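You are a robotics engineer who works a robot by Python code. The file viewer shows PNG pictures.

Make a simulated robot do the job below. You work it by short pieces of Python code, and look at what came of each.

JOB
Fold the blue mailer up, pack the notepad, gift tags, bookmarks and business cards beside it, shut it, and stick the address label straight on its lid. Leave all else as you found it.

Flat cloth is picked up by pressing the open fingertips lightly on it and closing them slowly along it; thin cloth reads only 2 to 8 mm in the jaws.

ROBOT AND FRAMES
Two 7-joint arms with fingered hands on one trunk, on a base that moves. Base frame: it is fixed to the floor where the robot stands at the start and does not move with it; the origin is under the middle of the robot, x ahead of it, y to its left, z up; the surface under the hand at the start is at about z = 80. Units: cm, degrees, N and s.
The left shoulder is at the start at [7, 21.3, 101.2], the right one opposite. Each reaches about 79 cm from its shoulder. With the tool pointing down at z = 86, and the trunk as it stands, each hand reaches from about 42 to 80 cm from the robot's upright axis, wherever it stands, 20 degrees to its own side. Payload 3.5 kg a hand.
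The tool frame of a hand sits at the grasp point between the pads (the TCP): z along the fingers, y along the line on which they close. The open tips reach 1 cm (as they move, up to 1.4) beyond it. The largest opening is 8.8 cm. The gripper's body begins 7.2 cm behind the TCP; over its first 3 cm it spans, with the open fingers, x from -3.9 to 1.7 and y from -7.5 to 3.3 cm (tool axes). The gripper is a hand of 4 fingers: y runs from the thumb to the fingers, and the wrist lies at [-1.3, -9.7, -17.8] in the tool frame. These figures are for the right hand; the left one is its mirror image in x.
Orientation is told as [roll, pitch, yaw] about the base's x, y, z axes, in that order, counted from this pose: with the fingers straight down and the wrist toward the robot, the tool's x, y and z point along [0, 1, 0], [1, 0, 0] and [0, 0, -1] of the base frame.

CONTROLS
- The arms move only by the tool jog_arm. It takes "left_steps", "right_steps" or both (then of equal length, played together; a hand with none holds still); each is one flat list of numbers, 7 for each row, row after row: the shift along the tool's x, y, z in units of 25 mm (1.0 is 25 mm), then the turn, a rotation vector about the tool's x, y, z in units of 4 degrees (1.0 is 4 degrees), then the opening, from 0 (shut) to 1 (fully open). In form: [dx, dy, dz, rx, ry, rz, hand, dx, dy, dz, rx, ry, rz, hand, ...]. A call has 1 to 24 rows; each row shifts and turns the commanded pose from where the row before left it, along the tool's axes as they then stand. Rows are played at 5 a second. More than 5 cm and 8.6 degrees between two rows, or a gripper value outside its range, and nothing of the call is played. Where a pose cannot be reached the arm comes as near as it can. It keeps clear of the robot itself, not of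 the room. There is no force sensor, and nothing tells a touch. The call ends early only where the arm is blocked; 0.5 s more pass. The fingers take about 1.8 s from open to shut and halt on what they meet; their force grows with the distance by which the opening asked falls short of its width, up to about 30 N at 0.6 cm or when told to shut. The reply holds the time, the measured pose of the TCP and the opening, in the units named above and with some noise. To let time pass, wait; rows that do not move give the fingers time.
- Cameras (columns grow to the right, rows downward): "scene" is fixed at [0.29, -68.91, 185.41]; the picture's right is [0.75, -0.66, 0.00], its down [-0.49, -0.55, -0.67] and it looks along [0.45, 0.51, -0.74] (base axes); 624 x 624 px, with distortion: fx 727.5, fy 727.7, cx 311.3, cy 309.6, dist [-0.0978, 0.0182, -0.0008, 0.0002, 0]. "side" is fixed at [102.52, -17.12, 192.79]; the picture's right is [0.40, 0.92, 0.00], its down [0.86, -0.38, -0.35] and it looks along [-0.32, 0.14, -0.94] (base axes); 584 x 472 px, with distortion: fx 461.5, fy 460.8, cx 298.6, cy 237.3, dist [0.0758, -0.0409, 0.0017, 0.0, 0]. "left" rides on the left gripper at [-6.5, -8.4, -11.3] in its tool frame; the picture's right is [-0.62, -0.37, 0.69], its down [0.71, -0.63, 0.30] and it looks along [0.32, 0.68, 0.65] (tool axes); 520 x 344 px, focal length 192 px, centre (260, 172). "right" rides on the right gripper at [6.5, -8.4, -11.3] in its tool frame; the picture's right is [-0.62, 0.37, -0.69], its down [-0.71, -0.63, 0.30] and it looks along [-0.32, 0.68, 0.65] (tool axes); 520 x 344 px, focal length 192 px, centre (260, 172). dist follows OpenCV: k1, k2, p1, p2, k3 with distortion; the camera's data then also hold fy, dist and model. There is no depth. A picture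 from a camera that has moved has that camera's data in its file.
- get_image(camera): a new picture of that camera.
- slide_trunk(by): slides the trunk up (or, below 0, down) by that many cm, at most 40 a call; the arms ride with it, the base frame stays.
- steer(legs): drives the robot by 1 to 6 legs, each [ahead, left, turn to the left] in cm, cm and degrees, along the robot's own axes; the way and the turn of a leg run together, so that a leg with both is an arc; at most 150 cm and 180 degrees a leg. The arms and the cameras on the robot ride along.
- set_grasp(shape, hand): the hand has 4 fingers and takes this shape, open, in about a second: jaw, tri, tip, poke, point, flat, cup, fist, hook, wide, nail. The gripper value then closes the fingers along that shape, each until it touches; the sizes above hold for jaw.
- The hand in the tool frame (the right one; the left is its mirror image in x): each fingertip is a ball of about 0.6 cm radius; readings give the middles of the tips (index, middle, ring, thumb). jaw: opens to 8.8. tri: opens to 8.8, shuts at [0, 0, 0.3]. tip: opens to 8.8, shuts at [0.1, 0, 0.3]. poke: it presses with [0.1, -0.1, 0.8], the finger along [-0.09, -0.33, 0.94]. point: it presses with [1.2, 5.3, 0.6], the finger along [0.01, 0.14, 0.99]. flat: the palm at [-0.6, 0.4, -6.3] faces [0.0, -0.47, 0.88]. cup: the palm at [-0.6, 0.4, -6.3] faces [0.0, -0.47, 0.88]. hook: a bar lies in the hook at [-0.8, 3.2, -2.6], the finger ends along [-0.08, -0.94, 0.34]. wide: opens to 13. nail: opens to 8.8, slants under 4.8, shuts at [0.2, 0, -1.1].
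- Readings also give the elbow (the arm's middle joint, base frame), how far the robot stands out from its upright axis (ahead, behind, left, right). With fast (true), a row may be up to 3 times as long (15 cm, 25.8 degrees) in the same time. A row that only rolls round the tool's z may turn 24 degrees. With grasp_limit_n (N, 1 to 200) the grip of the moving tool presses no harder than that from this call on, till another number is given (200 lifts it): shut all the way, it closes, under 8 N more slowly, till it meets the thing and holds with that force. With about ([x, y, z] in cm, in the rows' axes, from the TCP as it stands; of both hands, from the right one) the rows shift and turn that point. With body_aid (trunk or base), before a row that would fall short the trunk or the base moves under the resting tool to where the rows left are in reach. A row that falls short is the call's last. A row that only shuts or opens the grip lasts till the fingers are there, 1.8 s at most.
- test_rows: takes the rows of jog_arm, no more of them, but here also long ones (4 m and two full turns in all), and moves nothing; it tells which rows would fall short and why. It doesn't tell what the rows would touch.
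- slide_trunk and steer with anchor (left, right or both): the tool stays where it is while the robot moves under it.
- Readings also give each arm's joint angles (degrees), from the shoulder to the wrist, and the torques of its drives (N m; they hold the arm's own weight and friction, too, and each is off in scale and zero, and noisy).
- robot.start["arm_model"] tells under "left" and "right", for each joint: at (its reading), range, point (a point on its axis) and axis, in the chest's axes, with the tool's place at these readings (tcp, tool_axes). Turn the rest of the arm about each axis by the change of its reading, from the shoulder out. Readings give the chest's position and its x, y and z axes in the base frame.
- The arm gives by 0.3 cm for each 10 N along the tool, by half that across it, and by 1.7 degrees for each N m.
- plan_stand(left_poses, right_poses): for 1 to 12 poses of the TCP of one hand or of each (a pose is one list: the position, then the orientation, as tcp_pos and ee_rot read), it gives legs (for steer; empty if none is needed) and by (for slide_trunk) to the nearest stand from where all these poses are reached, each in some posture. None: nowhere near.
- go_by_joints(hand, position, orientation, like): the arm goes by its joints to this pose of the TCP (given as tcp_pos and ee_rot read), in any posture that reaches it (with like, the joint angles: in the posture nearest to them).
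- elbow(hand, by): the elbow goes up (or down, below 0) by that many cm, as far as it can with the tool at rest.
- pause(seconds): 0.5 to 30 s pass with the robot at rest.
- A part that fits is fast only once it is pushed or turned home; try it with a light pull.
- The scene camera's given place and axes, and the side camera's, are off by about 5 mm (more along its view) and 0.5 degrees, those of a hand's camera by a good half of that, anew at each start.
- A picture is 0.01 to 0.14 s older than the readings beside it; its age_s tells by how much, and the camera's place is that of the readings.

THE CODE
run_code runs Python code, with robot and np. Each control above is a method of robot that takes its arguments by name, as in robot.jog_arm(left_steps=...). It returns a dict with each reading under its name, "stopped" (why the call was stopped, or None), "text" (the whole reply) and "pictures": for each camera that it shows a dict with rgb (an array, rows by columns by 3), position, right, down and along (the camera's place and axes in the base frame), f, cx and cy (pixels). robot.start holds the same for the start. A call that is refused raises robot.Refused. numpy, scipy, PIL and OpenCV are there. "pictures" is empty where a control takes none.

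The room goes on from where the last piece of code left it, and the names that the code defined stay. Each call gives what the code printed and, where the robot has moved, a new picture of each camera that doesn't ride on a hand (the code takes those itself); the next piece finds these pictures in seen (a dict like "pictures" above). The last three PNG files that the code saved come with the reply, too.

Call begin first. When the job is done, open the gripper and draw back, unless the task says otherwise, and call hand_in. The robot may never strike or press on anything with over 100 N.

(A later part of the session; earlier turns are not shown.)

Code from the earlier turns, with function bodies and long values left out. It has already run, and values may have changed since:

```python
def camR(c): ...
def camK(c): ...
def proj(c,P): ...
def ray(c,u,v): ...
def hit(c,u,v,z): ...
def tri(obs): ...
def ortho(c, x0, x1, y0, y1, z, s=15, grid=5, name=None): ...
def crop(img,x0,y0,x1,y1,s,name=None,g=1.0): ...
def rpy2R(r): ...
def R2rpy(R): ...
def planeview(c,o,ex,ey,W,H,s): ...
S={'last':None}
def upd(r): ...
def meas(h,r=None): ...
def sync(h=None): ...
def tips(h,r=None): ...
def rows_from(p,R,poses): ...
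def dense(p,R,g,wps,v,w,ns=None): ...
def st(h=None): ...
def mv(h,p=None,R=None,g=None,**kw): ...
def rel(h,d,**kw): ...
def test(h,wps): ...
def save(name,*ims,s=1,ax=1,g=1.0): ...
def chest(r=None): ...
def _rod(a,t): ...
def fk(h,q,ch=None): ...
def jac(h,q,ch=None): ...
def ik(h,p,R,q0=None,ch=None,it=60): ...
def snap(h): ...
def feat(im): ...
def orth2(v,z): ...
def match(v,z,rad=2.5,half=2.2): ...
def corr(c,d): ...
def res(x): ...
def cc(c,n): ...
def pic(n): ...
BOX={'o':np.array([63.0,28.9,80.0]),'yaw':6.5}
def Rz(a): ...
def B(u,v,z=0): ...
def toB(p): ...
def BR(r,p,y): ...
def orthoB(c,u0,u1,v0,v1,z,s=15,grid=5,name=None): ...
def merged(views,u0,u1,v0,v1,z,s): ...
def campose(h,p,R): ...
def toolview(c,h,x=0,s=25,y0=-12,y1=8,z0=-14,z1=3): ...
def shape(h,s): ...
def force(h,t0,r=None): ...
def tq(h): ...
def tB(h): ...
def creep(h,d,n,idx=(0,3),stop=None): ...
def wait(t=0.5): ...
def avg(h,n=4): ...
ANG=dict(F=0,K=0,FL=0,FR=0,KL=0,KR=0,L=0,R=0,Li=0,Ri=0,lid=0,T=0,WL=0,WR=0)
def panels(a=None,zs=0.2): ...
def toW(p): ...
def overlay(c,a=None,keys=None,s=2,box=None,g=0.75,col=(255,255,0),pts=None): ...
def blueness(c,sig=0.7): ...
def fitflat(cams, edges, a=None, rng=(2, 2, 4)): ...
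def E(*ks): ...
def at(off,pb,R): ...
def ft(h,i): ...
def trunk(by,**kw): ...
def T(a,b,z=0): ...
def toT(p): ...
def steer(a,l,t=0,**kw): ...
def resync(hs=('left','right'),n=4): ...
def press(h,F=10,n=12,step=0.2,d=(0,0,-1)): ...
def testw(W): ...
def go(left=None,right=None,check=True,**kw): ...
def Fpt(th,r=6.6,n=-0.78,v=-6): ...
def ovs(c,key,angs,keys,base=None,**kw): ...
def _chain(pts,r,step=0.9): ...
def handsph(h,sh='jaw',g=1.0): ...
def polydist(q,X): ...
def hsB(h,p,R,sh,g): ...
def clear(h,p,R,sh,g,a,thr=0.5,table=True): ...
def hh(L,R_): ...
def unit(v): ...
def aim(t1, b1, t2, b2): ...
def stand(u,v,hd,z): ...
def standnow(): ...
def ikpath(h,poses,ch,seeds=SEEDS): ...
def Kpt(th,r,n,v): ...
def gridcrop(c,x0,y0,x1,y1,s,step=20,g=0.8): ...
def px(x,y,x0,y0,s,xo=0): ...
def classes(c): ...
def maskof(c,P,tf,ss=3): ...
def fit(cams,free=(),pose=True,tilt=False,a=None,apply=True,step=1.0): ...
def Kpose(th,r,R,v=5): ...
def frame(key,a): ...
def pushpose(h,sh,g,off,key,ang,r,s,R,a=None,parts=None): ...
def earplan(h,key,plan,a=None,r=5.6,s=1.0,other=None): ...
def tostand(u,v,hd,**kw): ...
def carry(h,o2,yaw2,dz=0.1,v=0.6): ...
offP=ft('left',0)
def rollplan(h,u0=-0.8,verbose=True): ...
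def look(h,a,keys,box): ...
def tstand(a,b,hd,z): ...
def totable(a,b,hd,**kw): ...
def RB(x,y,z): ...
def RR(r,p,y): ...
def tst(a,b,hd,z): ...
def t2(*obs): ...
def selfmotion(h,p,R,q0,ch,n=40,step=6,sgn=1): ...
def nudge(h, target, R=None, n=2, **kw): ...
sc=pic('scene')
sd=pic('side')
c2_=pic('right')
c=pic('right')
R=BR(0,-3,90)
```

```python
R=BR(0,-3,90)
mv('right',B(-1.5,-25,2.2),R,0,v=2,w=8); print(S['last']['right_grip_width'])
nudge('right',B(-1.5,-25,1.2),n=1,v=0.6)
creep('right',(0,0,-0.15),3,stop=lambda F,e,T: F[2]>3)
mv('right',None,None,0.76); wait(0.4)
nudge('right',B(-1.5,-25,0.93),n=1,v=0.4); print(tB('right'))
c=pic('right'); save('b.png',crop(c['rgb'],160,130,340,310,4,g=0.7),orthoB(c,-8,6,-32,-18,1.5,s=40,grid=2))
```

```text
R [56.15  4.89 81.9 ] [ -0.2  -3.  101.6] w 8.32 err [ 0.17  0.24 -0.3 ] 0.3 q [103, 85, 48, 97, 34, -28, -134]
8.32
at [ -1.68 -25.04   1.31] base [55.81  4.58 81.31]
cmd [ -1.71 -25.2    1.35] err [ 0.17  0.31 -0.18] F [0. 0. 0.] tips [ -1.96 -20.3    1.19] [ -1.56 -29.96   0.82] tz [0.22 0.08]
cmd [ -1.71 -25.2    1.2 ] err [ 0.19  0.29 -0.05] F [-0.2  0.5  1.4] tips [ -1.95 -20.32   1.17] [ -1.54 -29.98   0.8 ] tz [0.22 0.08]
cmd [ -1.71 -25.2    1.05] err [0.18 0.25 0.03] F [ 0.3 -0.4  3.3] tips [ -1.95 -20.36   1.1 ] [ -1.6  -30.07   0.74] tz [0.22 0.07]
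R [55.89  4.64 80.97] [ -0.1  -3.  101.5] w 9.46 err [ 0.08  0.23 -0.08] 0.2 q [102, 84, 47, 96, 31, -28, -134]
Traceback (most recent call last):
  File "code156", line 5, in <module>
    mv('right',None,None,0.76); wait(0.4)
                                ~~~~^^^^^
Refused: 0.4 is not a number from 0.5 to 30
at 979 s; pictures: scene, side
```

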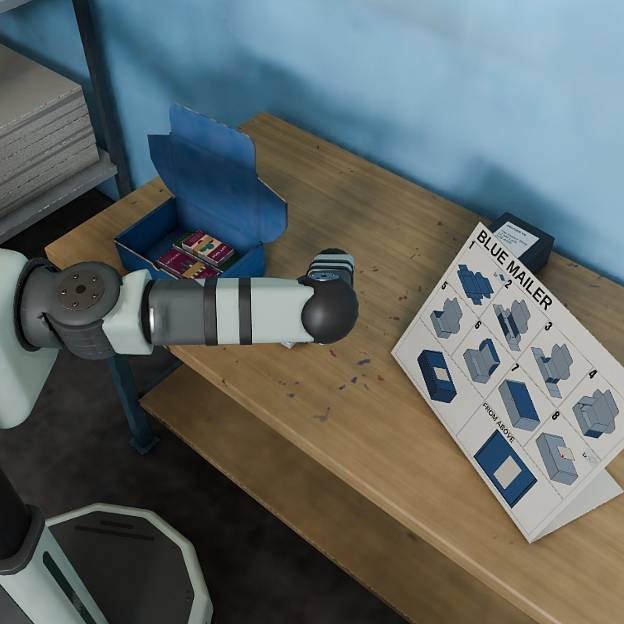

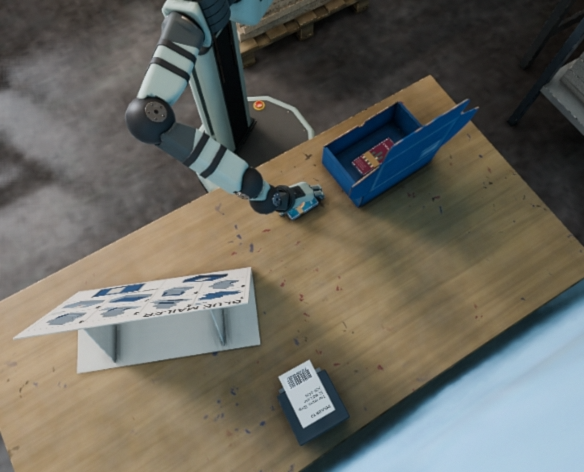

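```python
print(testw({'right':[(B(-1.7,-25,11),R,0),(B(-1.7,0,11),R,0),(B(-1.7,0,3.6),R,0)]}))
mv('right',None,None,0.0,grasp_limit_n=8); wait(0.5); print(S['last']['right_grip_width'],tB('right'))
rel('right',[0,0,1.5],v=0.8); w=S['last']['right_grip_width']
assert w>8.1
go(right=[(B(-1.7,-25,11),R,0),(B(-1.7,0,11),R,0),(B(-1.7,0,3.8),R,0)],v=2.5,check=False)
c=pic('right'); save('a.png',c,s=2,g=0.6); print(tB('right'))
```

```text
every row is in reach
R [55.9   4.66 80.97] [ -0.1  -3.  101.5] w 9.02 err [ 0.09  0.25 -0.08] 0.2 q [102, 84, 47, 96, 31, -28, -134]
8.68 [[ -2.11 -20.39   0.93]
 [ -0.73 -20.74   0.9 ]
 [  0.67 -20.79   1.24]
 [ -1.55 -30.02   0.68]]
R [55.95  4.67 82.37] [ -0.1  -3.  101.4] w 7.71 err [ 0.14  0.26 -0.18] 0.1 q [104, 86, 49, 97, 35, -28, -134]
Traceback (most recent call last):
  File "code157", line 4, in <module>
    assert w>8.1
           ^^^^^
AssertionError
at 982 s; pictures: scene, side
```

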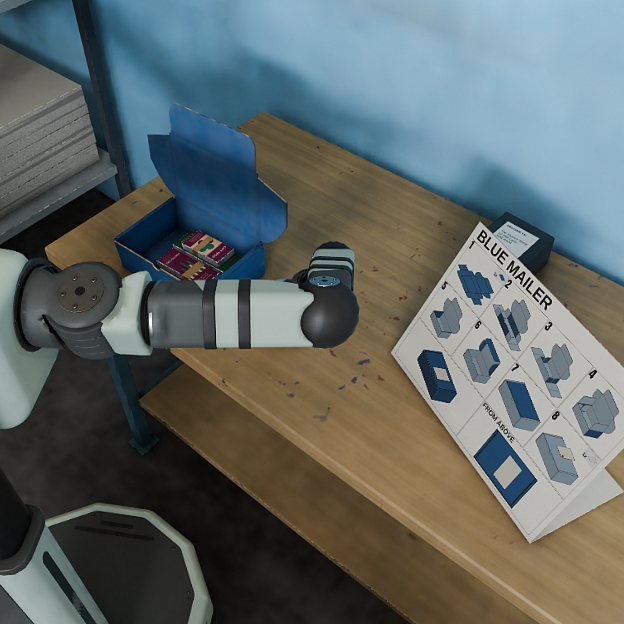

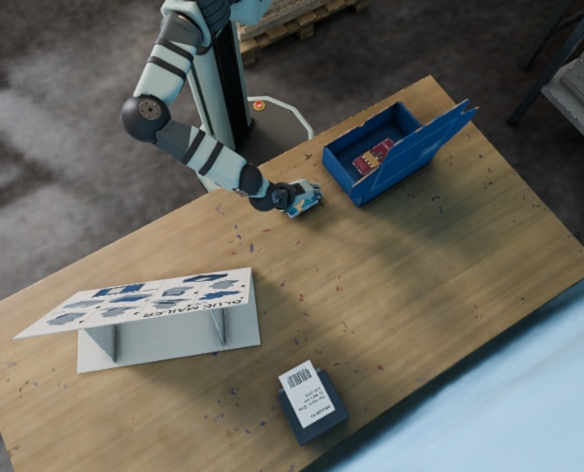

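```python
c0=pic('right'); wait(0.5); print(S['last']['right_grip_width'],tB('right'))
save('a.png',c0,s=2,g=0.6)
```

```text
7.72 [[ -2.01 -20.41   2.2 ]
 [ -0.66 -20.71   2.27]
 [  0.74 -20.76   2.61]
 [ -1.43 -30.16   2.09]]
at 982 s; pictures: scene, side, a.png
```

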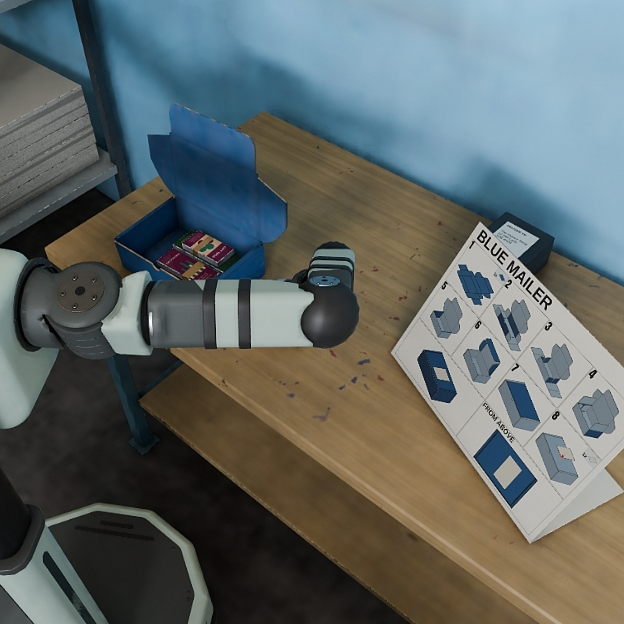

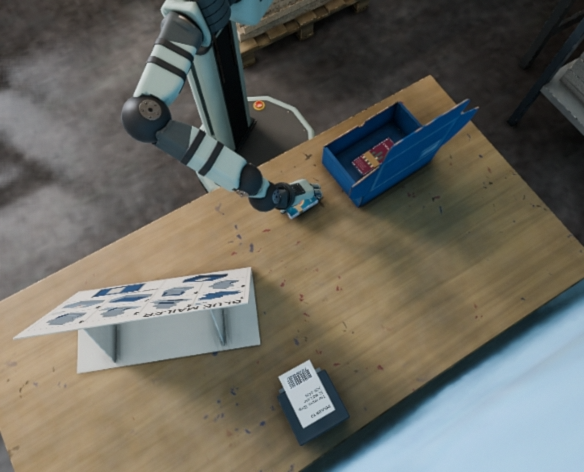

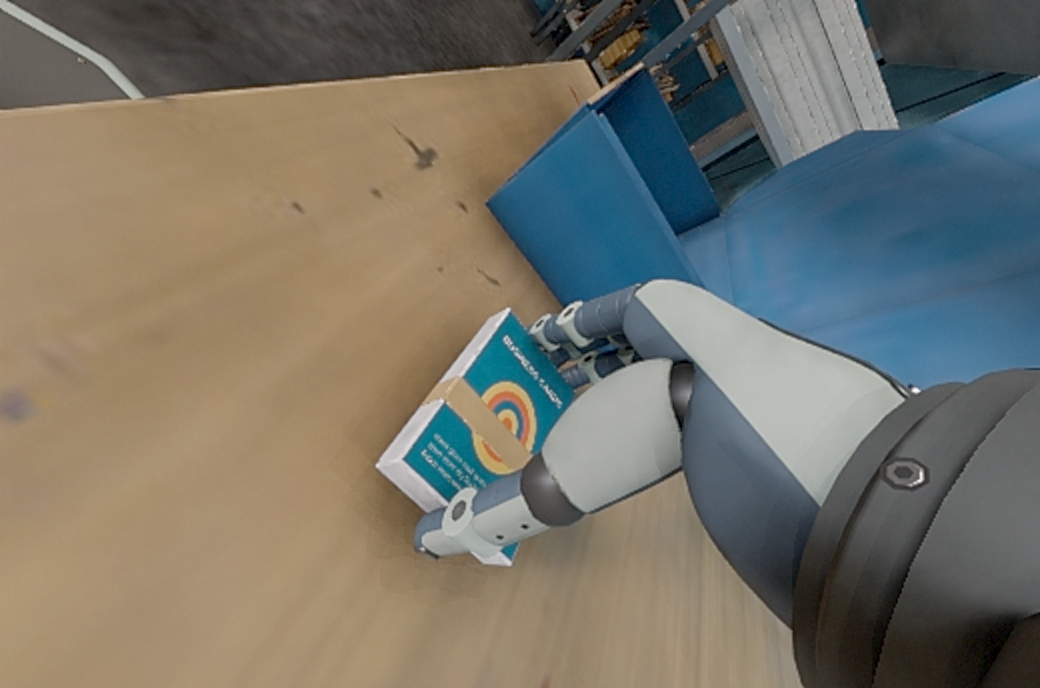

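```python
go(right=[(B(-1.7,-25,11),R,0),(B(-1.7,0,11),R,0),(B(-1.7,0,3.8),R,0)],v=2.5,check=False)
c=pic('right'); save('a.png',c,s=2,g=0.6); print(tB('right'))
```

```text
R [50.98 29.28 83.55] [ -0.1  -3.  101.4] w 7.76 err [ 0.11  0.16 -0.25] 0.1 q [92, 50, 62, 96, 24, -8, -103]
[[-2.04  4.71  3.41]
 [-0.64  4.44  3.36]
 [ 0.77  4.36  3.69]
 [-1.66 -4.88  3.18]]
at 987 s; pictures: scene, side, a.png
```

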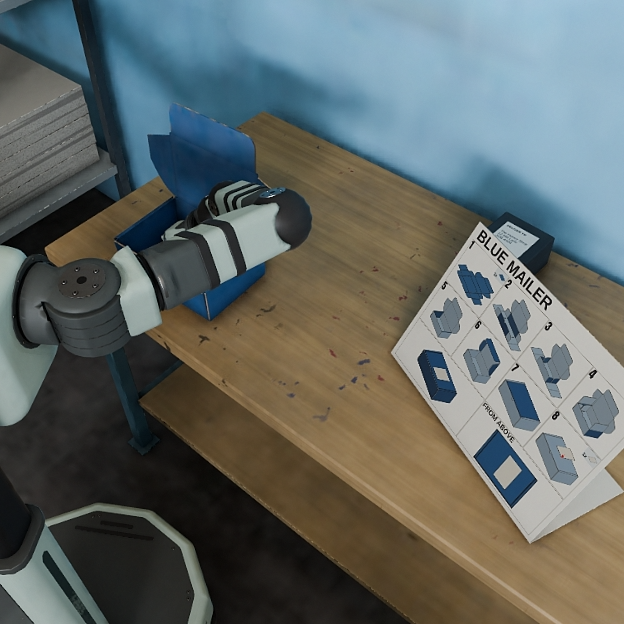

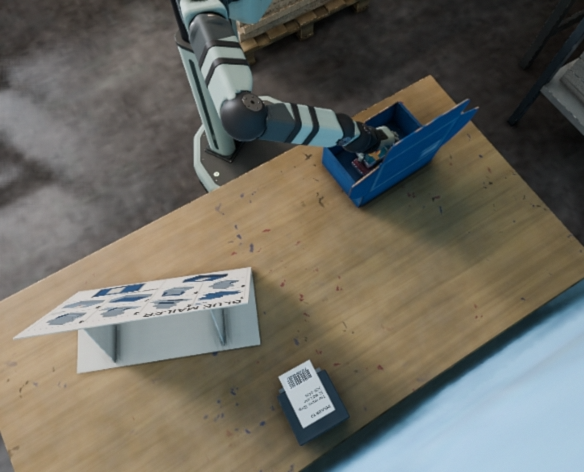

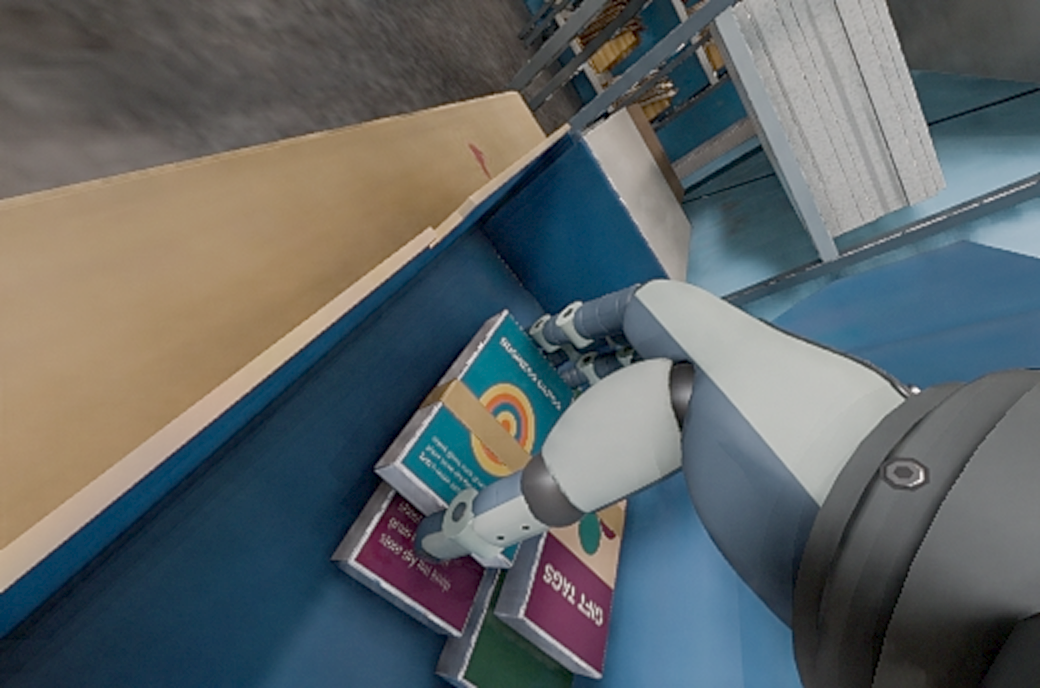

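```python
creep('right',(0.03,0,-0.2),6,stop=lambda F,e,T: F[2]>3)
mv('right',None,None,0.78); wait(0.5); print(tB('right'))
rel('right',[0,0,4],v=1.2); rel('right',Rz(BOX['yaw'])@[-2,-2,8],v=2.5)
c=pic('right'); save('a.png',c,s=2,g=0.6)
```

```text
cmd [-1.67 -0.    3.6 ] err [ 0.09  0.28 -0.28] F [0. 0. 0.] tips [-2.09  4.71  3.16] [-1.54 -5.01  3.07] tz [ 0.38 -0.02]
cmd [-1.64 -0.    3.4 ] err [ 0.11  0.19 -0.11] F [-0.1 -0.9  1. ] tips [-2.04  4.62  3.15] [-1.48 -5.11  3.02] tz [ 0.38 -0.02]
cmd [-1.61 -0.    3.2 ] err [ 0.13  0.15 -0.1 ] F [-0.   0.8 -0.2] tips [-2.    4.58  2.96] [-1.45 -5.23  2.75] tz [0.38 0.06]
cmd [-1.58 -0.    3.  ] err [ 0.03  0.21 -0.02] F [0.5 0.4 1.2] tips [-2.06  4.64  2.82] [-1.52 -5.17  2.66] tz [0.38 0.06]
cmd [-1.55 -0.    2.8 ] err [0.1  0.28 0.04] F [ 0.5 -0.1  3. ] tips [-1.96  4.71  2.67] [-1.54 -4.98  2.56] tz [0.38 0.03]
cmd [-1.52 -0.    2.6 ] err [0.16 0.26 0.3 ] F [-0.7 -1.1  6.8] tips [-1.87  4.69  2.73] [-1.45 -5.1   2.64] tz [0.38 0.01]
R [51.09 29.31 82.49] [ -0.2  -2.9 101.4] w 10.44 err [ 0.05  0.15 -0.11] 0.2 q [90, 49, 61, 94, 22, -9, -104]
[[-1.92  5.71  2.91]
 [-0.51  5.86  2.88]
 [ 0.96  5.83  3.17]
 [-1.45 -5.55  2.35]]
R [51.05 29.33 86.43] [ -0.2  -2.9 101.4] w 10.22 err [ 0.01  0.17 -0.17] 0.2 q [97, 51, 62, 99, 28, -10, -101]
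R [49.43 27.08 94.43] [ -0.2  -2.9 101.4] w 10.22 err [-0.05  0.28 -0.17] 0.2 q [109, 58, 65, 110, 38, -12, -95]
at 994 s; pictures: scene, side, a.png
```

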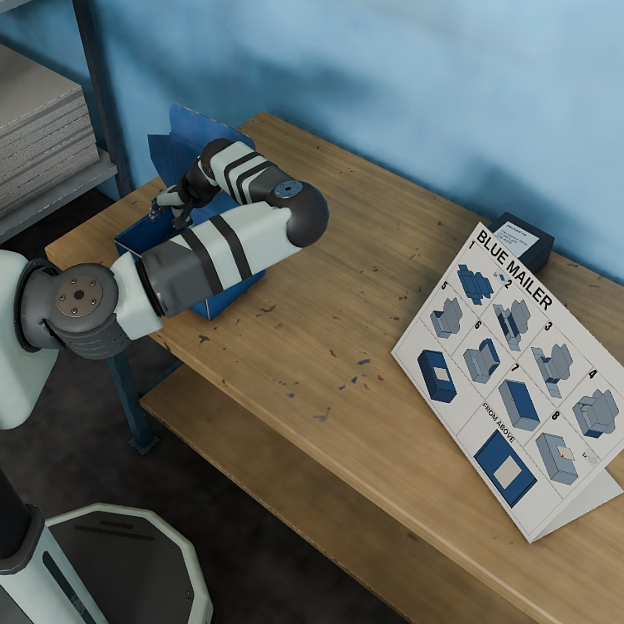

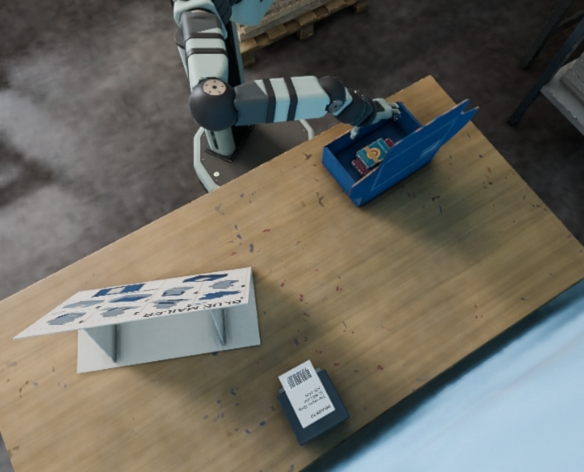

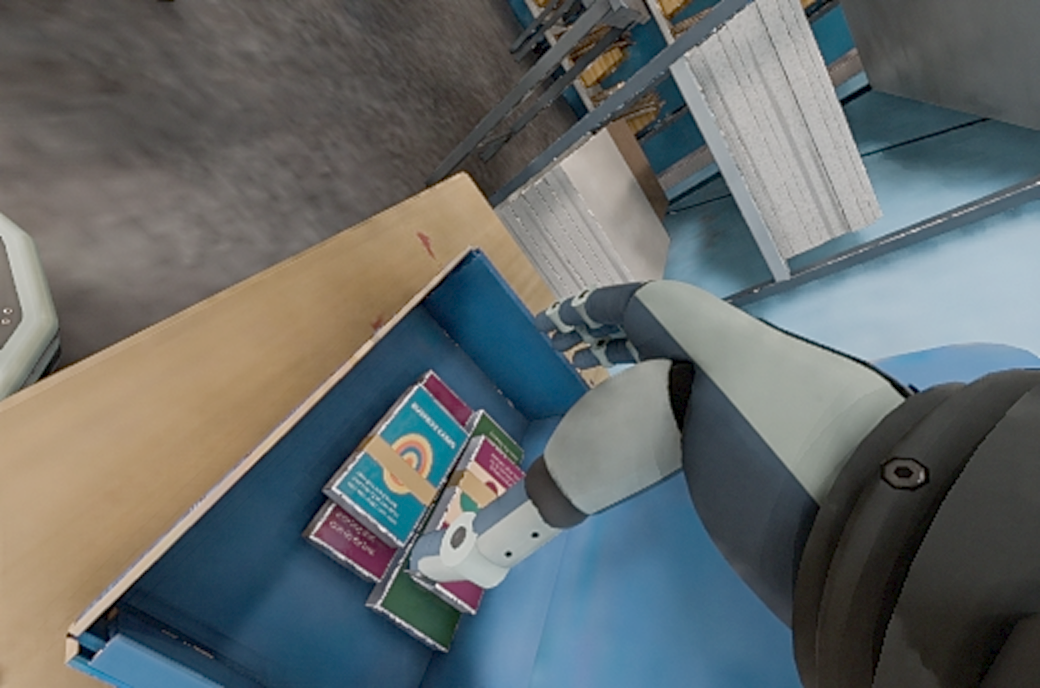

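```python
go(right=[(B(-8,-12,20),BR(0,0,60),0.6),(B(-8,-24,22),BR(0,0,15),0.6)])
shape('right','jaw')
tostand(-54,-2,3,anchor='right'); trunk(6); resync(n=3); st()
sd=pic('side'); sc=pic('scene'); fit([sd,sc],free=('K','lid'),apply=False)
A0={'K':89,'lid':13}
offR=(-0.9,5.0,0.3); offP=(-1.2,5.4,0.1)
def backpose(hh_,v,R,a=A0,off=offP):
    o,e,d,n=frame('lid',dict(a)); return at(off,o+e*v+d*hh_+n*0.75,R),R
print(frame('lid',A0))
for pit,yw in ((-60,-40),(-75,-40),(-50,-50),(-65,-55)):
    RL=BR(0,pit,yw); pl,_=backpose(12.5,2.5,RL)
    print('left',pit,yw,toB(pl),testw({'left':[(pl,RL,1)]}))
    for th in (0,30,60,80,100):
        RRr=BR(0,0,0); pr,_=pushpose('right','jaw',1,offR,'T',th,5.5,-1,RRr,A0,parts=['idx','mid','ring','idxtip','midtip','ringtip'] if th>40 else ['idxtip','midtip','ringtip'])
        a=dict(A0,T=th)
        print('  ',th,toB(pr),'|R',clear('right',pr,RRr,'jaw',1,a,0.3,False),'|L',clear('left',pl,RL,'point',1,a,1.0),'|',hh((pl,RL,'point',1),(pr,RRr,'jaw',1)))
```

```text
Traceback (most recent call last):
  File "code161", line 1, in <module>
    go(right=[(B(-8,-12,20),BR(0,0,60),0.6),(B(-8,-24,22),BR(0,0,15),0.6)])
    ~~^^^^^^^^^^^^^^^^^^^^^^^^^^^^^^^^^^^^^^^^^^^^^^^^^^^^^^^^^^^^^^^^^^^^^
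RuntimeError: not played: right hand would fall short: row 2 (row 2: joint 4 at its end (1 is at the shoulder); short by 7.1 cm and 26.0 degrees; no clear posture reaches the last pose from here; it does with the base 0.0 cm ahead and 10.0 to the left; it does with the tool turned by [-7.0, 13.0, 0.0] degrees about the base axes; with body_aid the robot looks for a place from which the rows are in reach)
at 994 s; pictures: scene, side
```

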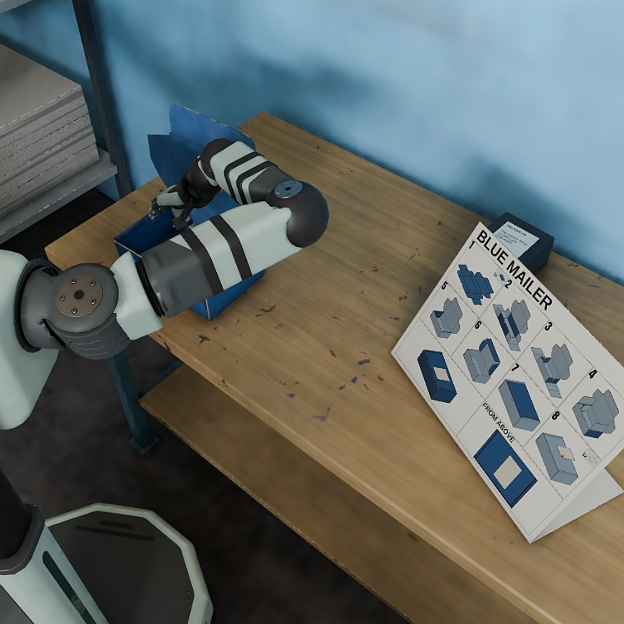

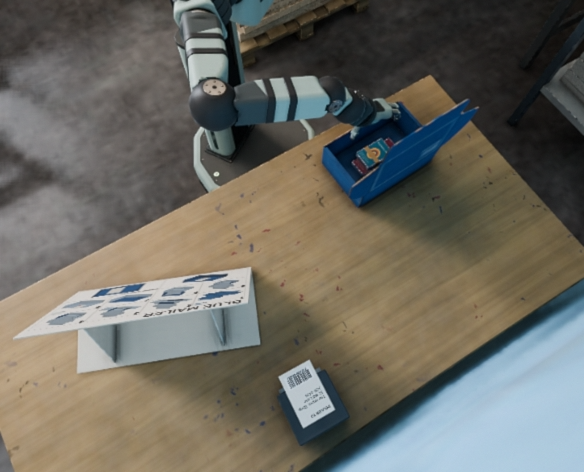

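```python
go(right=[(B(-4,-10,19),BR(0,0,45),0.6)])
shape('right','jaw')
tostand(-56,-1,3,anchor='right')
mv('right',B(-8,-20,22),BR(0,0,10),0.6)
trunk(6); resync(n=3); st()
sd=pic('side'); sc=pic('scene'); fit([sd,sc],free=('K','lid'),apply=False)
A0={'K':89,'lid':13}
offR=(-0.9,5.0,0.3); offP=(-1.2,5.4,0.1)
def backpose(hh_,v,R,a=A0,off=offP):
    o,e,d,n=frame('lid',dict(a)); return at(off,o+e*v+d*hh_+n*0.75,R),R
print(frame('lid',A0))
for pit,yw in ((-60,-40),(-75,-40),(-50,-50),(-65,-55)):
    RL=BR(0,pit,yw); pl,_=backpose(12.5,2.5,RL)
    print('left',pit,yw,toB(pl),testw({'left':[(pl,RL,1)]}))
    for th in (0,30,60,80,100):
        RRr=BR(0,0,0); pr,_=pushpose('right','jaw',1,offR,'T',th,5.5,-1,RRr,A0,parts=['idx','mid','ring','idxtip','midtip','ringtip'] if th>40 else ['idxtip','midtip','ringtip'])
        a=dict(A0,T=th)
        print('  ',th,toB(pr),'|R',clear('right',pr,RRr,'jaw',1,a,0.3,False),'|L',clear('left',pl,RL,'point',1,a,1.0),'|',hh((pl,RL,'point',1),(pr,RRr,'jaw',1)))
```

```text
R [50.52 19.08 98.65] [-0.4 -0.2 56.5] w 7.91 err [-0.06  0.21 -0.35] 0.5 q [124, 69, 66, 132, 62, 14, -46]
leg [0.89 9.06] -26.257842540882894 ends at table a,b [-40.16 -34.16]
steer None [-2.12, 17.38, 14.0]
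[-55.8  -1.2   2.7 116.8]
R [ 48.64   8.29 101.81] [-0.1 -0.7 21.1] w 5.53 err [ 0.02  0.02 -0.19] 0.7 q [127, 55, 66, 127, 66, 13, -27]
None [-1.89, 17.32, 122.67]
L [ 37.81  52.39 109.92] [ 0.1  0.  -0.7] w 3.93 err [-0. -0.  0.] 0.0 q [146, 57, 45, 124, 53, 1, -42]
R [ 48.71   8.37 107.82] [-0.3 -0.6 21.5] w 5.33 err [-0.  0.  0.] 0.0 q [126, 55, 68, 127, 68, 13, -27]
fit {'x': 0.33, 'y': -0.12, 'yaw': -0.57, 'K': 87.67, 'lid': -0.87}
(array([8.39, 0.  , 8.05]), array([0., 1., 0.]), array([-0.21,  0.  ,  0.98]), array([-0.98,  0.  , -0.21]))
left -60 -40 [ 3.69  5.21 15.49] every row is in reach
   0 [-0.35 -0.1  29.53] |R T:midtip0.0,idxtip0.0,ringtip0.1 |L lid:idxtip0.1,idx0.6,ring0.9 | (np.float64(7.8), 'idx', 'idxtip')
   30 [-3.06 -0.1  28.59] |R T:idxtip-0.0,midtip-0.0,ringtip0.2 |L lid:idxtip0.1,idx0.6,ring0.9 | (np.float64(7.0), 'idx', 'idxtip')
   60 [-4.94 -0.1  26.41] |R T:idxtip-0.0,midtip-0.0,ringtip0.3 |L lid:idxtip0.1,idx0.6,ring0.9 | (np.float64(5.8), 'idx', 'idxtip')
   80 [-5.46 -0.1  24.56] |R T:idxtip0.0,midtip0.0,ringtip0.3 |L lid:idxtip0.1,idx0.6,ring0.9 | (np.float64(4.9), 'idx', 'idxtip')
   100 [-5.32 -0.1  22.63] |R T:idxtip-0.0,midtip-0.0,ringtip0.3 |L lid:idxtip0.1,idx0.6,ring0.9 T:palm-0.5,idx0.1,mid0.6 | (np.float64(4.1), 'idx', 'idxtip')
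left -75 -40 [ 4.68  4.38 14.93] every row is in reach
   0 [-0.35 -0.1  29.53] |R T:midtip0.0,idxtip0.0,ringtip0.1 |L F:cam0.2 lid:idxtip0.1,idx0.7,ring0.8 | (np.float64(8.0), 'idxtip', 'idxtip')
   30 [-3.06 -0.1  28.59] |R T:idxtip-0.0,midtip-0.0,ringtip0.2 |L F:cam0.2 lid:idxtip0.1,idx0.7,ring0.8 | (np.float64(7.5), 'idx', 'idxtip')
   60 [-4.94 -0.1  26.41] |R T:idxtip-0.0,midtip-0.0,ringtip0.3 |L F:cam0.2 lid:idxtip0.1,idx0.7,ring0.8 | (np.float64(6.3), 'idx', 'idxtip')
   80 [-5.46 -0.1  24.56] |R T:idxtip0.0,midtip0.0,ringtip0.3 |L F:cam0.2 lid:idxtip0.1,idx0.7,ring0.8 | (np.float64(5.3), 'idx', 'idxtip')
   100 [-5.32 -0.1  22.63] |R T:idxtip-0.0,midtip-0.0,ringtip0.3 |L F:cam0.2 lid:idxtip0.1,idx0.7,ring0.8 | (np.float64(4.3), 'idx', 'idxtip')
left -50 -50 [ 3.69  5.99 16.05] every row is in reach
   0 [-0.35 -0.1  29.53] |R T:midtip0.0,idxtip0.0,ringtip0.1 |L lid:ring-0.0,idxtip0.0,idx0.3 | (np.float64(7.5), 'idx', 'idxtip')
   30 [-3.06 -0.1  28.59] |R T:idxtip-0.0,midtip-0.0,ringtip0.2 |L lid:ring-0.0,idxtip0.0,idx0.3 | (np.float64(6.8), 'idx', 'idxtip')
   60 [-4.94 -0.1  26.41] |R T:idxtip-0.0,midtip-0.0,ringtip0.3 |L lid:ring-0.0,idxtip0.0,idx0.3 T:palm0.9 | (np.float64(5.8), 'idx', 'idxtip')
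   80 [-5.46 -0.1  24.56] |R T:idxtip0.0,midtip0.0,ringtip0.3 |L lid:ring-0.0,idxtip0.0,idx0.3 T:palm0.3,idx0.9,mid1.0 | (np.float64(5.1), 'idx', 'idxtip')
   100 [-5.32 -0.1  22.63] |R T:idxtip-0.0,midtip-0.0,ringtip0.3 |L lid:ring-0.0,idxtip0.0,idx0.3 T:palm-1.3,idx-0.6,mid-0.1 | (np.float64(4.4), 'idx', 'idxtip')
left -65 -55 [ 4.68  5.13 15.27] every row is in reach
   0 [-0.35 -0.1  29.53] |R T:midtip0.0,idxtip0.0,ringtip0.1 |L lid:ring-0.4,idxtip0.0,idx0.4 WL:palm0.9 | (np.float64(7.9), 'idx', 'idxtip')
   30 [-3.06 -0.1  28.59] |R T:idxtip-0.0,midtip-0.0,ringtip0.2 |L lid:ring-0.4,idxtip0.0,idx0.4 WL:palm0.9 | (np.float64(7.4), 'idx', 'idxtip')
   60 [-4.94 -0.1  26.41] |R T:idxtip-0.0,midtip-0.0,ringtip0.3 |L lid:ring-0.4,idxtip0.0,idx0.4 WL:palm0.9 | (np.float64(6.4), 'idx', 'idxtip')
   80 [-5.46 -0.1  24.56] |R T:idxtip0.0,midtip0.0,ringtip0.3 |L lid:ring-0.4,idxtip0.0,idx0.4 WL:palm0.9 | (np.float64(5.6), 'idx', 'idxtip')
   100 [-5.32 -0.1  22.63] |R T:idxtip-0.0,midtip-0.0,ringtip0.3 |L lid:ring-0.4,idxtip0.0,idx0.4 T:palm0.7 WL:palm0.9 | (np.float64(4.7), 'idx', 'idxtip')
at 1006 s; pictures: scene, side
```

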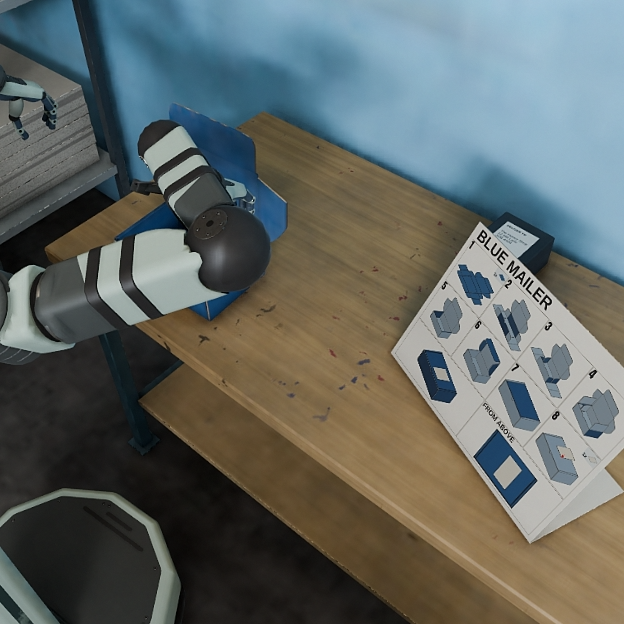

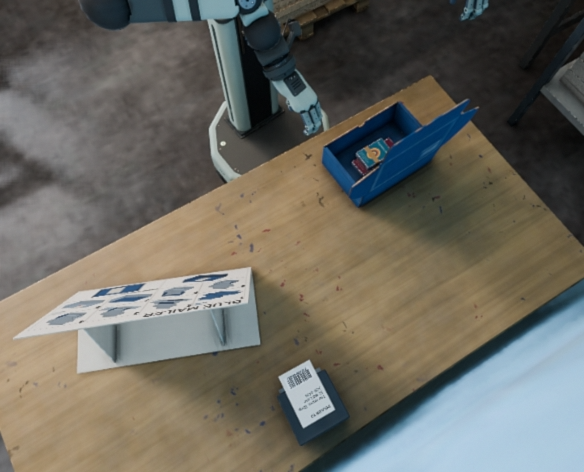

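```python
BOX['o']=B(0,-0.2,0); ANG['K']=87; ANG['lid']=0
offF=(0.85,8.88,-1.57)
for pit,yw in ((-55,-25),(-62,-25),(-58,-35),(-62,-15)):
    RL=BR(0,pit,yw); pl,_=backpose(13,1.0,RL,off=offF)
    print('left',pit,yw,toB(pl),testw({'left':[(pl-Rz(BOX['yaw'])@[10,-8,0],RL,1),(pl,RL,1)]}))
    for th in (0,80,100):
        RRr=BR(0,0,0); pr,_=pushpose('right','jaw',1,offR,'T',th,5.5,-1,RRr,A0,parts=['idx','mid','ring','idxtip','midtip','ringtip'] if th>40 else ['idxtip','midtip','ringtip'])
        a=dict(A0,T=th)
        print('  ',th,'|L',clear('left',pl,RL,'flat',1,a,1.5),'|',hh((pl,RL,'flat',1),(pr,RRr,'jaw',1)))
R0_=BR(0,0,0)
W=[(B(-8,-10,34),R0_,1),(B(7,-0.1,33.5),R0_,1),(B(7,-0.1,29.8),R0_,1)]+[(pushpose('right','jaw',1,offR,'T',th,5.5,-1,R0_,A0)[0],R0_,1) for th in (0,30,60,100)]
print(testw({'right':W}))
```

```text
left -55 -25 [ 1.14  1.84 12.43] every row is in reach
   0 |L lid:ringtip-0.1,midtip-0.0,ring0.8 | (np.float64(7.7), 'midtip', 'idxtip')
   80 |L lid:ringtip-0.1,midtip-0.0,ring0.8 | (np.float64(4.0), 'idx', 'idxtip')
   100 |L lid:ringtip-0.1,midtip-0.0,ring0.8 | (np.float64(2.2), 'idx', 'idxtip')
left -62 -25 [ 2.07  1.41 12.03] every row is in reach
   0 |L lid:ringtip-0.1,midtip-0.0,ring0.7 | (np.float64(7.7), 'midtip', 'idxtip')
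   80 |L lid:ringtip-0.1,midtip-0.0,ring0.7 | (np.float64(4.4), 'idx', 'idxtip')
   100 |L lid:ringtip-0.1,midtip-0.0,ring0.7 | (np.float64(2.6), 'idx', 'idxtip')
left -58 -35 [ 1.7   2.24 12.25] every row is in reach
   0 |L lid:ringtip-0.4,midtip-0.0,ring0.3 | (np.float64(7.7), 'midtip', 'idxtip')
   80 |L lid:ringtip-0.4,midtip-0.0,ring0.3 | (np.float64(4.2), 'idx', 'idxtip')
   100 |L lid:ringtip-0.4,midtip-0.0,ring0.3 | (np.float64(2.5), 'idx', 'idxtip')
left -62 -15 [ 2.04  0.9  12.03] every row is in reach
   0 |L lid:midtip-0.0,ringtip0.2,mid0.8 | (np.float64(7.7), 'midtip', 'idxtip')
   80 |L lid:midtip-0.0,ringtip0.2,mid0.8 | (np.float64(4.5), 'idx', 'idxtip')
   100 |L lid:midtip-0.0,ringtip0.2,mid0.8 | (np.float64(2.6), 'idx', 'idxtip')
every row is in reach
at 1006 s; pictures: scene, side
```

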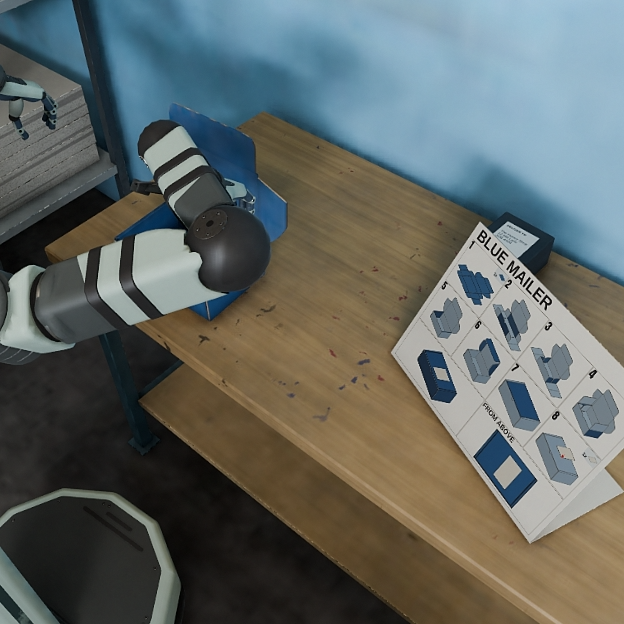

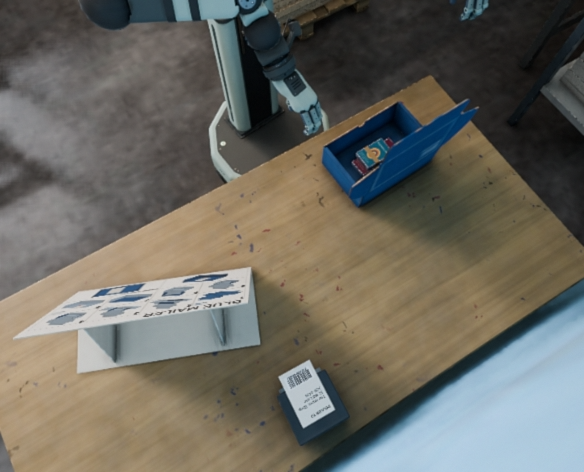

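```python
shape('left','flat')
RL=BR(0,-55,-20); pl,_=backpose(13,0.5,RL,off=offF)
go(right=[(B(-6,-10,34),R0_,1),(B(0,-0.1,34),R0_,1)],grasp_limit_n=200)
go(left=[(pl+Rz(BOX['yaw'])@[-5,12,8],RL,1),(pl+Rz(BOX['yaw'])@[-2,0,1],RL,1),(pl,RL,1)],v=2.5)
print(tB('left'),tB('right'),toB(S['last']['left_elbow']))
cl=pic('left'); cr=pic('right'); sd=pic('side')
save('a.png',overlay(cl,keys=['lid','T','K','WL','WR'],box=(0,0,520,344),s=2),overlay(cr,keys=['lid','T','K','WL','WR','F'],box=(0,0,520,344),s=2),ax=0)
```

```text
R [ 52.8   29.17 114.03] [ 0.1  0.  11.2] w 8.14 err [0.21 0.01 0.03] 0.2 q [131, 6, 63, 87, 65, -5, -6]
L [53.47 30.27 92.7 ] [ -0.1 -54.7  -8.6] w 0.0 err [ 0.03 -0.19  0.27] 0.3 q [61, 21, 58, 87, -66, 36, -122]
[[ 3.57 -1.21 20.5 ]
 [ 4.93  0.33 21.06]
 [ 4.95  2.35 20.55]
 [-0.49 -2.25 18.86]] [[ 5.11  0.36 33.77]
 [ 5.27 -1.01 33.64]
 [ 5.21 -2.46 33.89]
 [-4.71 -0.09 33.85]] [-26.36  30.12  28.05]
at 1015 s; pictures: scene, side, a.png
```

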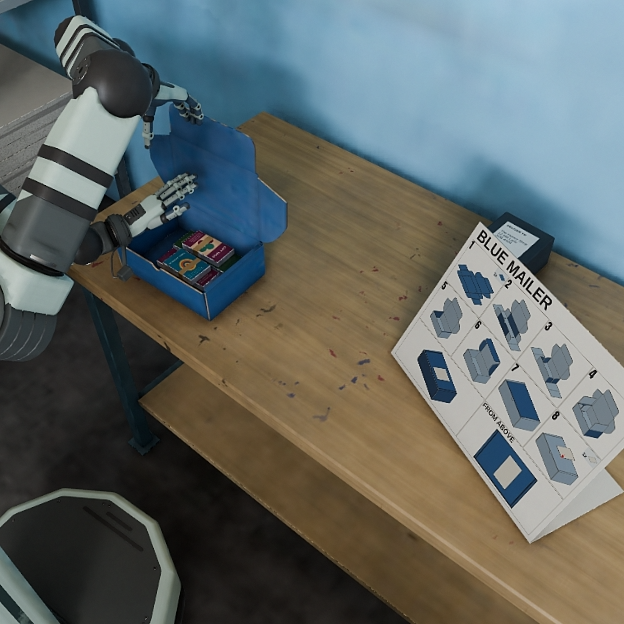

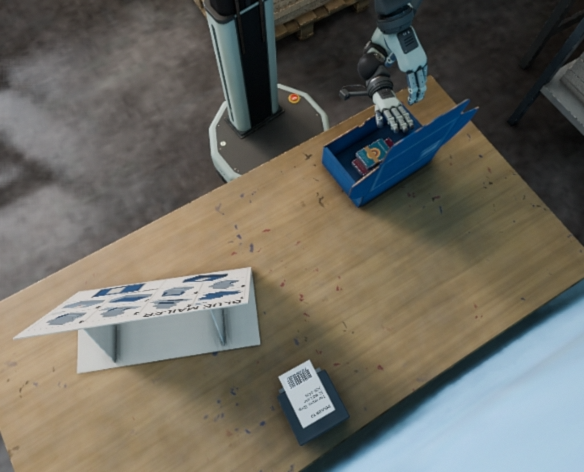

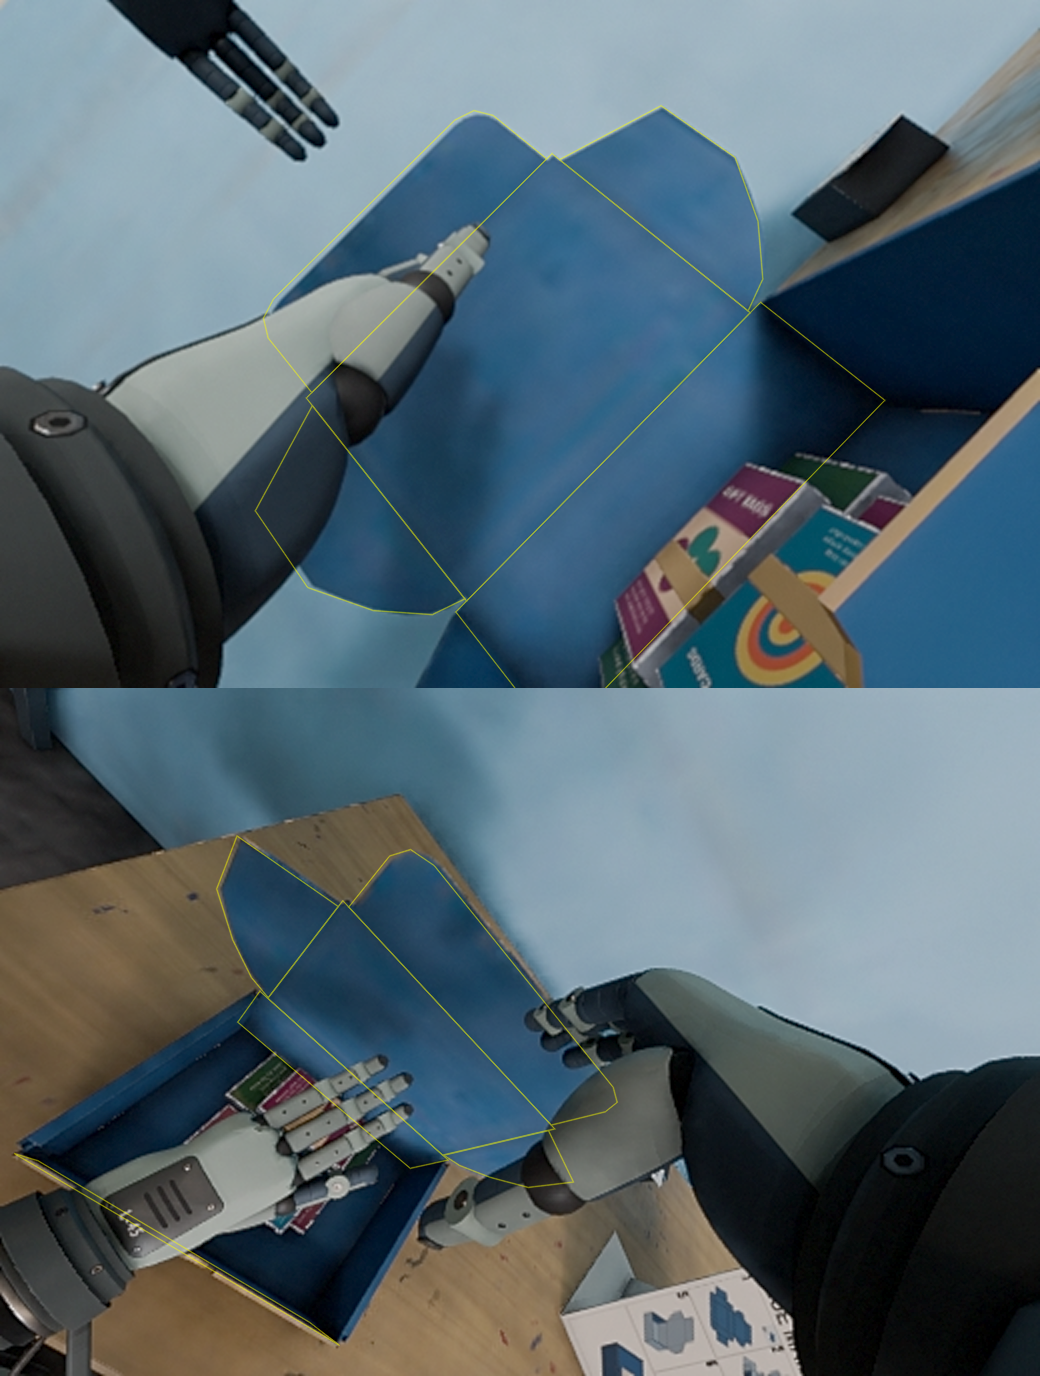

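```python
TP=['idxtip','midtip','ringtip']
def tpose(th,a=A0,r=5.5,R=None): 
    R=R0_ if R is None else R
    return (pushpose('right','jaw',1,offR,'T',th,r,-1,R,a,parts=TP)[0],R,1)
go(right=[(B(7,-0.1,33.5),R0_,1),(B(7,-0.1,29.8),R0_,1)],v=2,quiet=True)
t0R=tq('right'); t0L=tq('left')
go(right=[tpose(0,{'K':88,'lid':6}),tpose(0),tpose(15),tpose(30)],v=0.8)
def look(free=('K','lid','T'),a=None,keys=None,apply=False,cams=('side','scene')):
    C={n:pic(n) for n in ('side','scene','left','right')}
    return C
C=look(); print(force('right',t0R),force('left',t0L),tB('left'),tB('right'))
a=dict(A0,T=30)
save('a.png',overlay(C['left'],a,keys=['lid','T','K','WL','WR'],box=(0,0,520,344),s=2),overlay(C['right'],a,keys=['lid','T','K','WL','WR','F'],box=(0,0,520,344),s=2),ax=0)
save('b.png',overlay(C['side'],a,box=(300,60,490,220),s=4),overlay(C['scene'],a,box=(100,90,300,330),s=3))
```

```text
R [ 49.87  28.34 108.88] [ 0.3 -0.2 11. ] w 7.97 err [ 0.28 -0.22  0.29] 0.5 q [128, 7, 62, 99, 64, 4, 4]
[3.76 0.42 5.44] [-6.5   0.74 -0.37] [[ 3.06 -1.24 20.43]
 [ 4.29  0.22 20.96]
 [ 4.45  2.32 20.5 ]
 [-0.98 -2.27 18.74]] [[ 2.06  0.1  28.72]
 [ 2.22 -1.27 28.58]
 [ 2.29 -2.67 28.83]
 [-7.76 -0.32 28.76]]
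at 1024 s; pictures: scene, side, a.png, b.png
```

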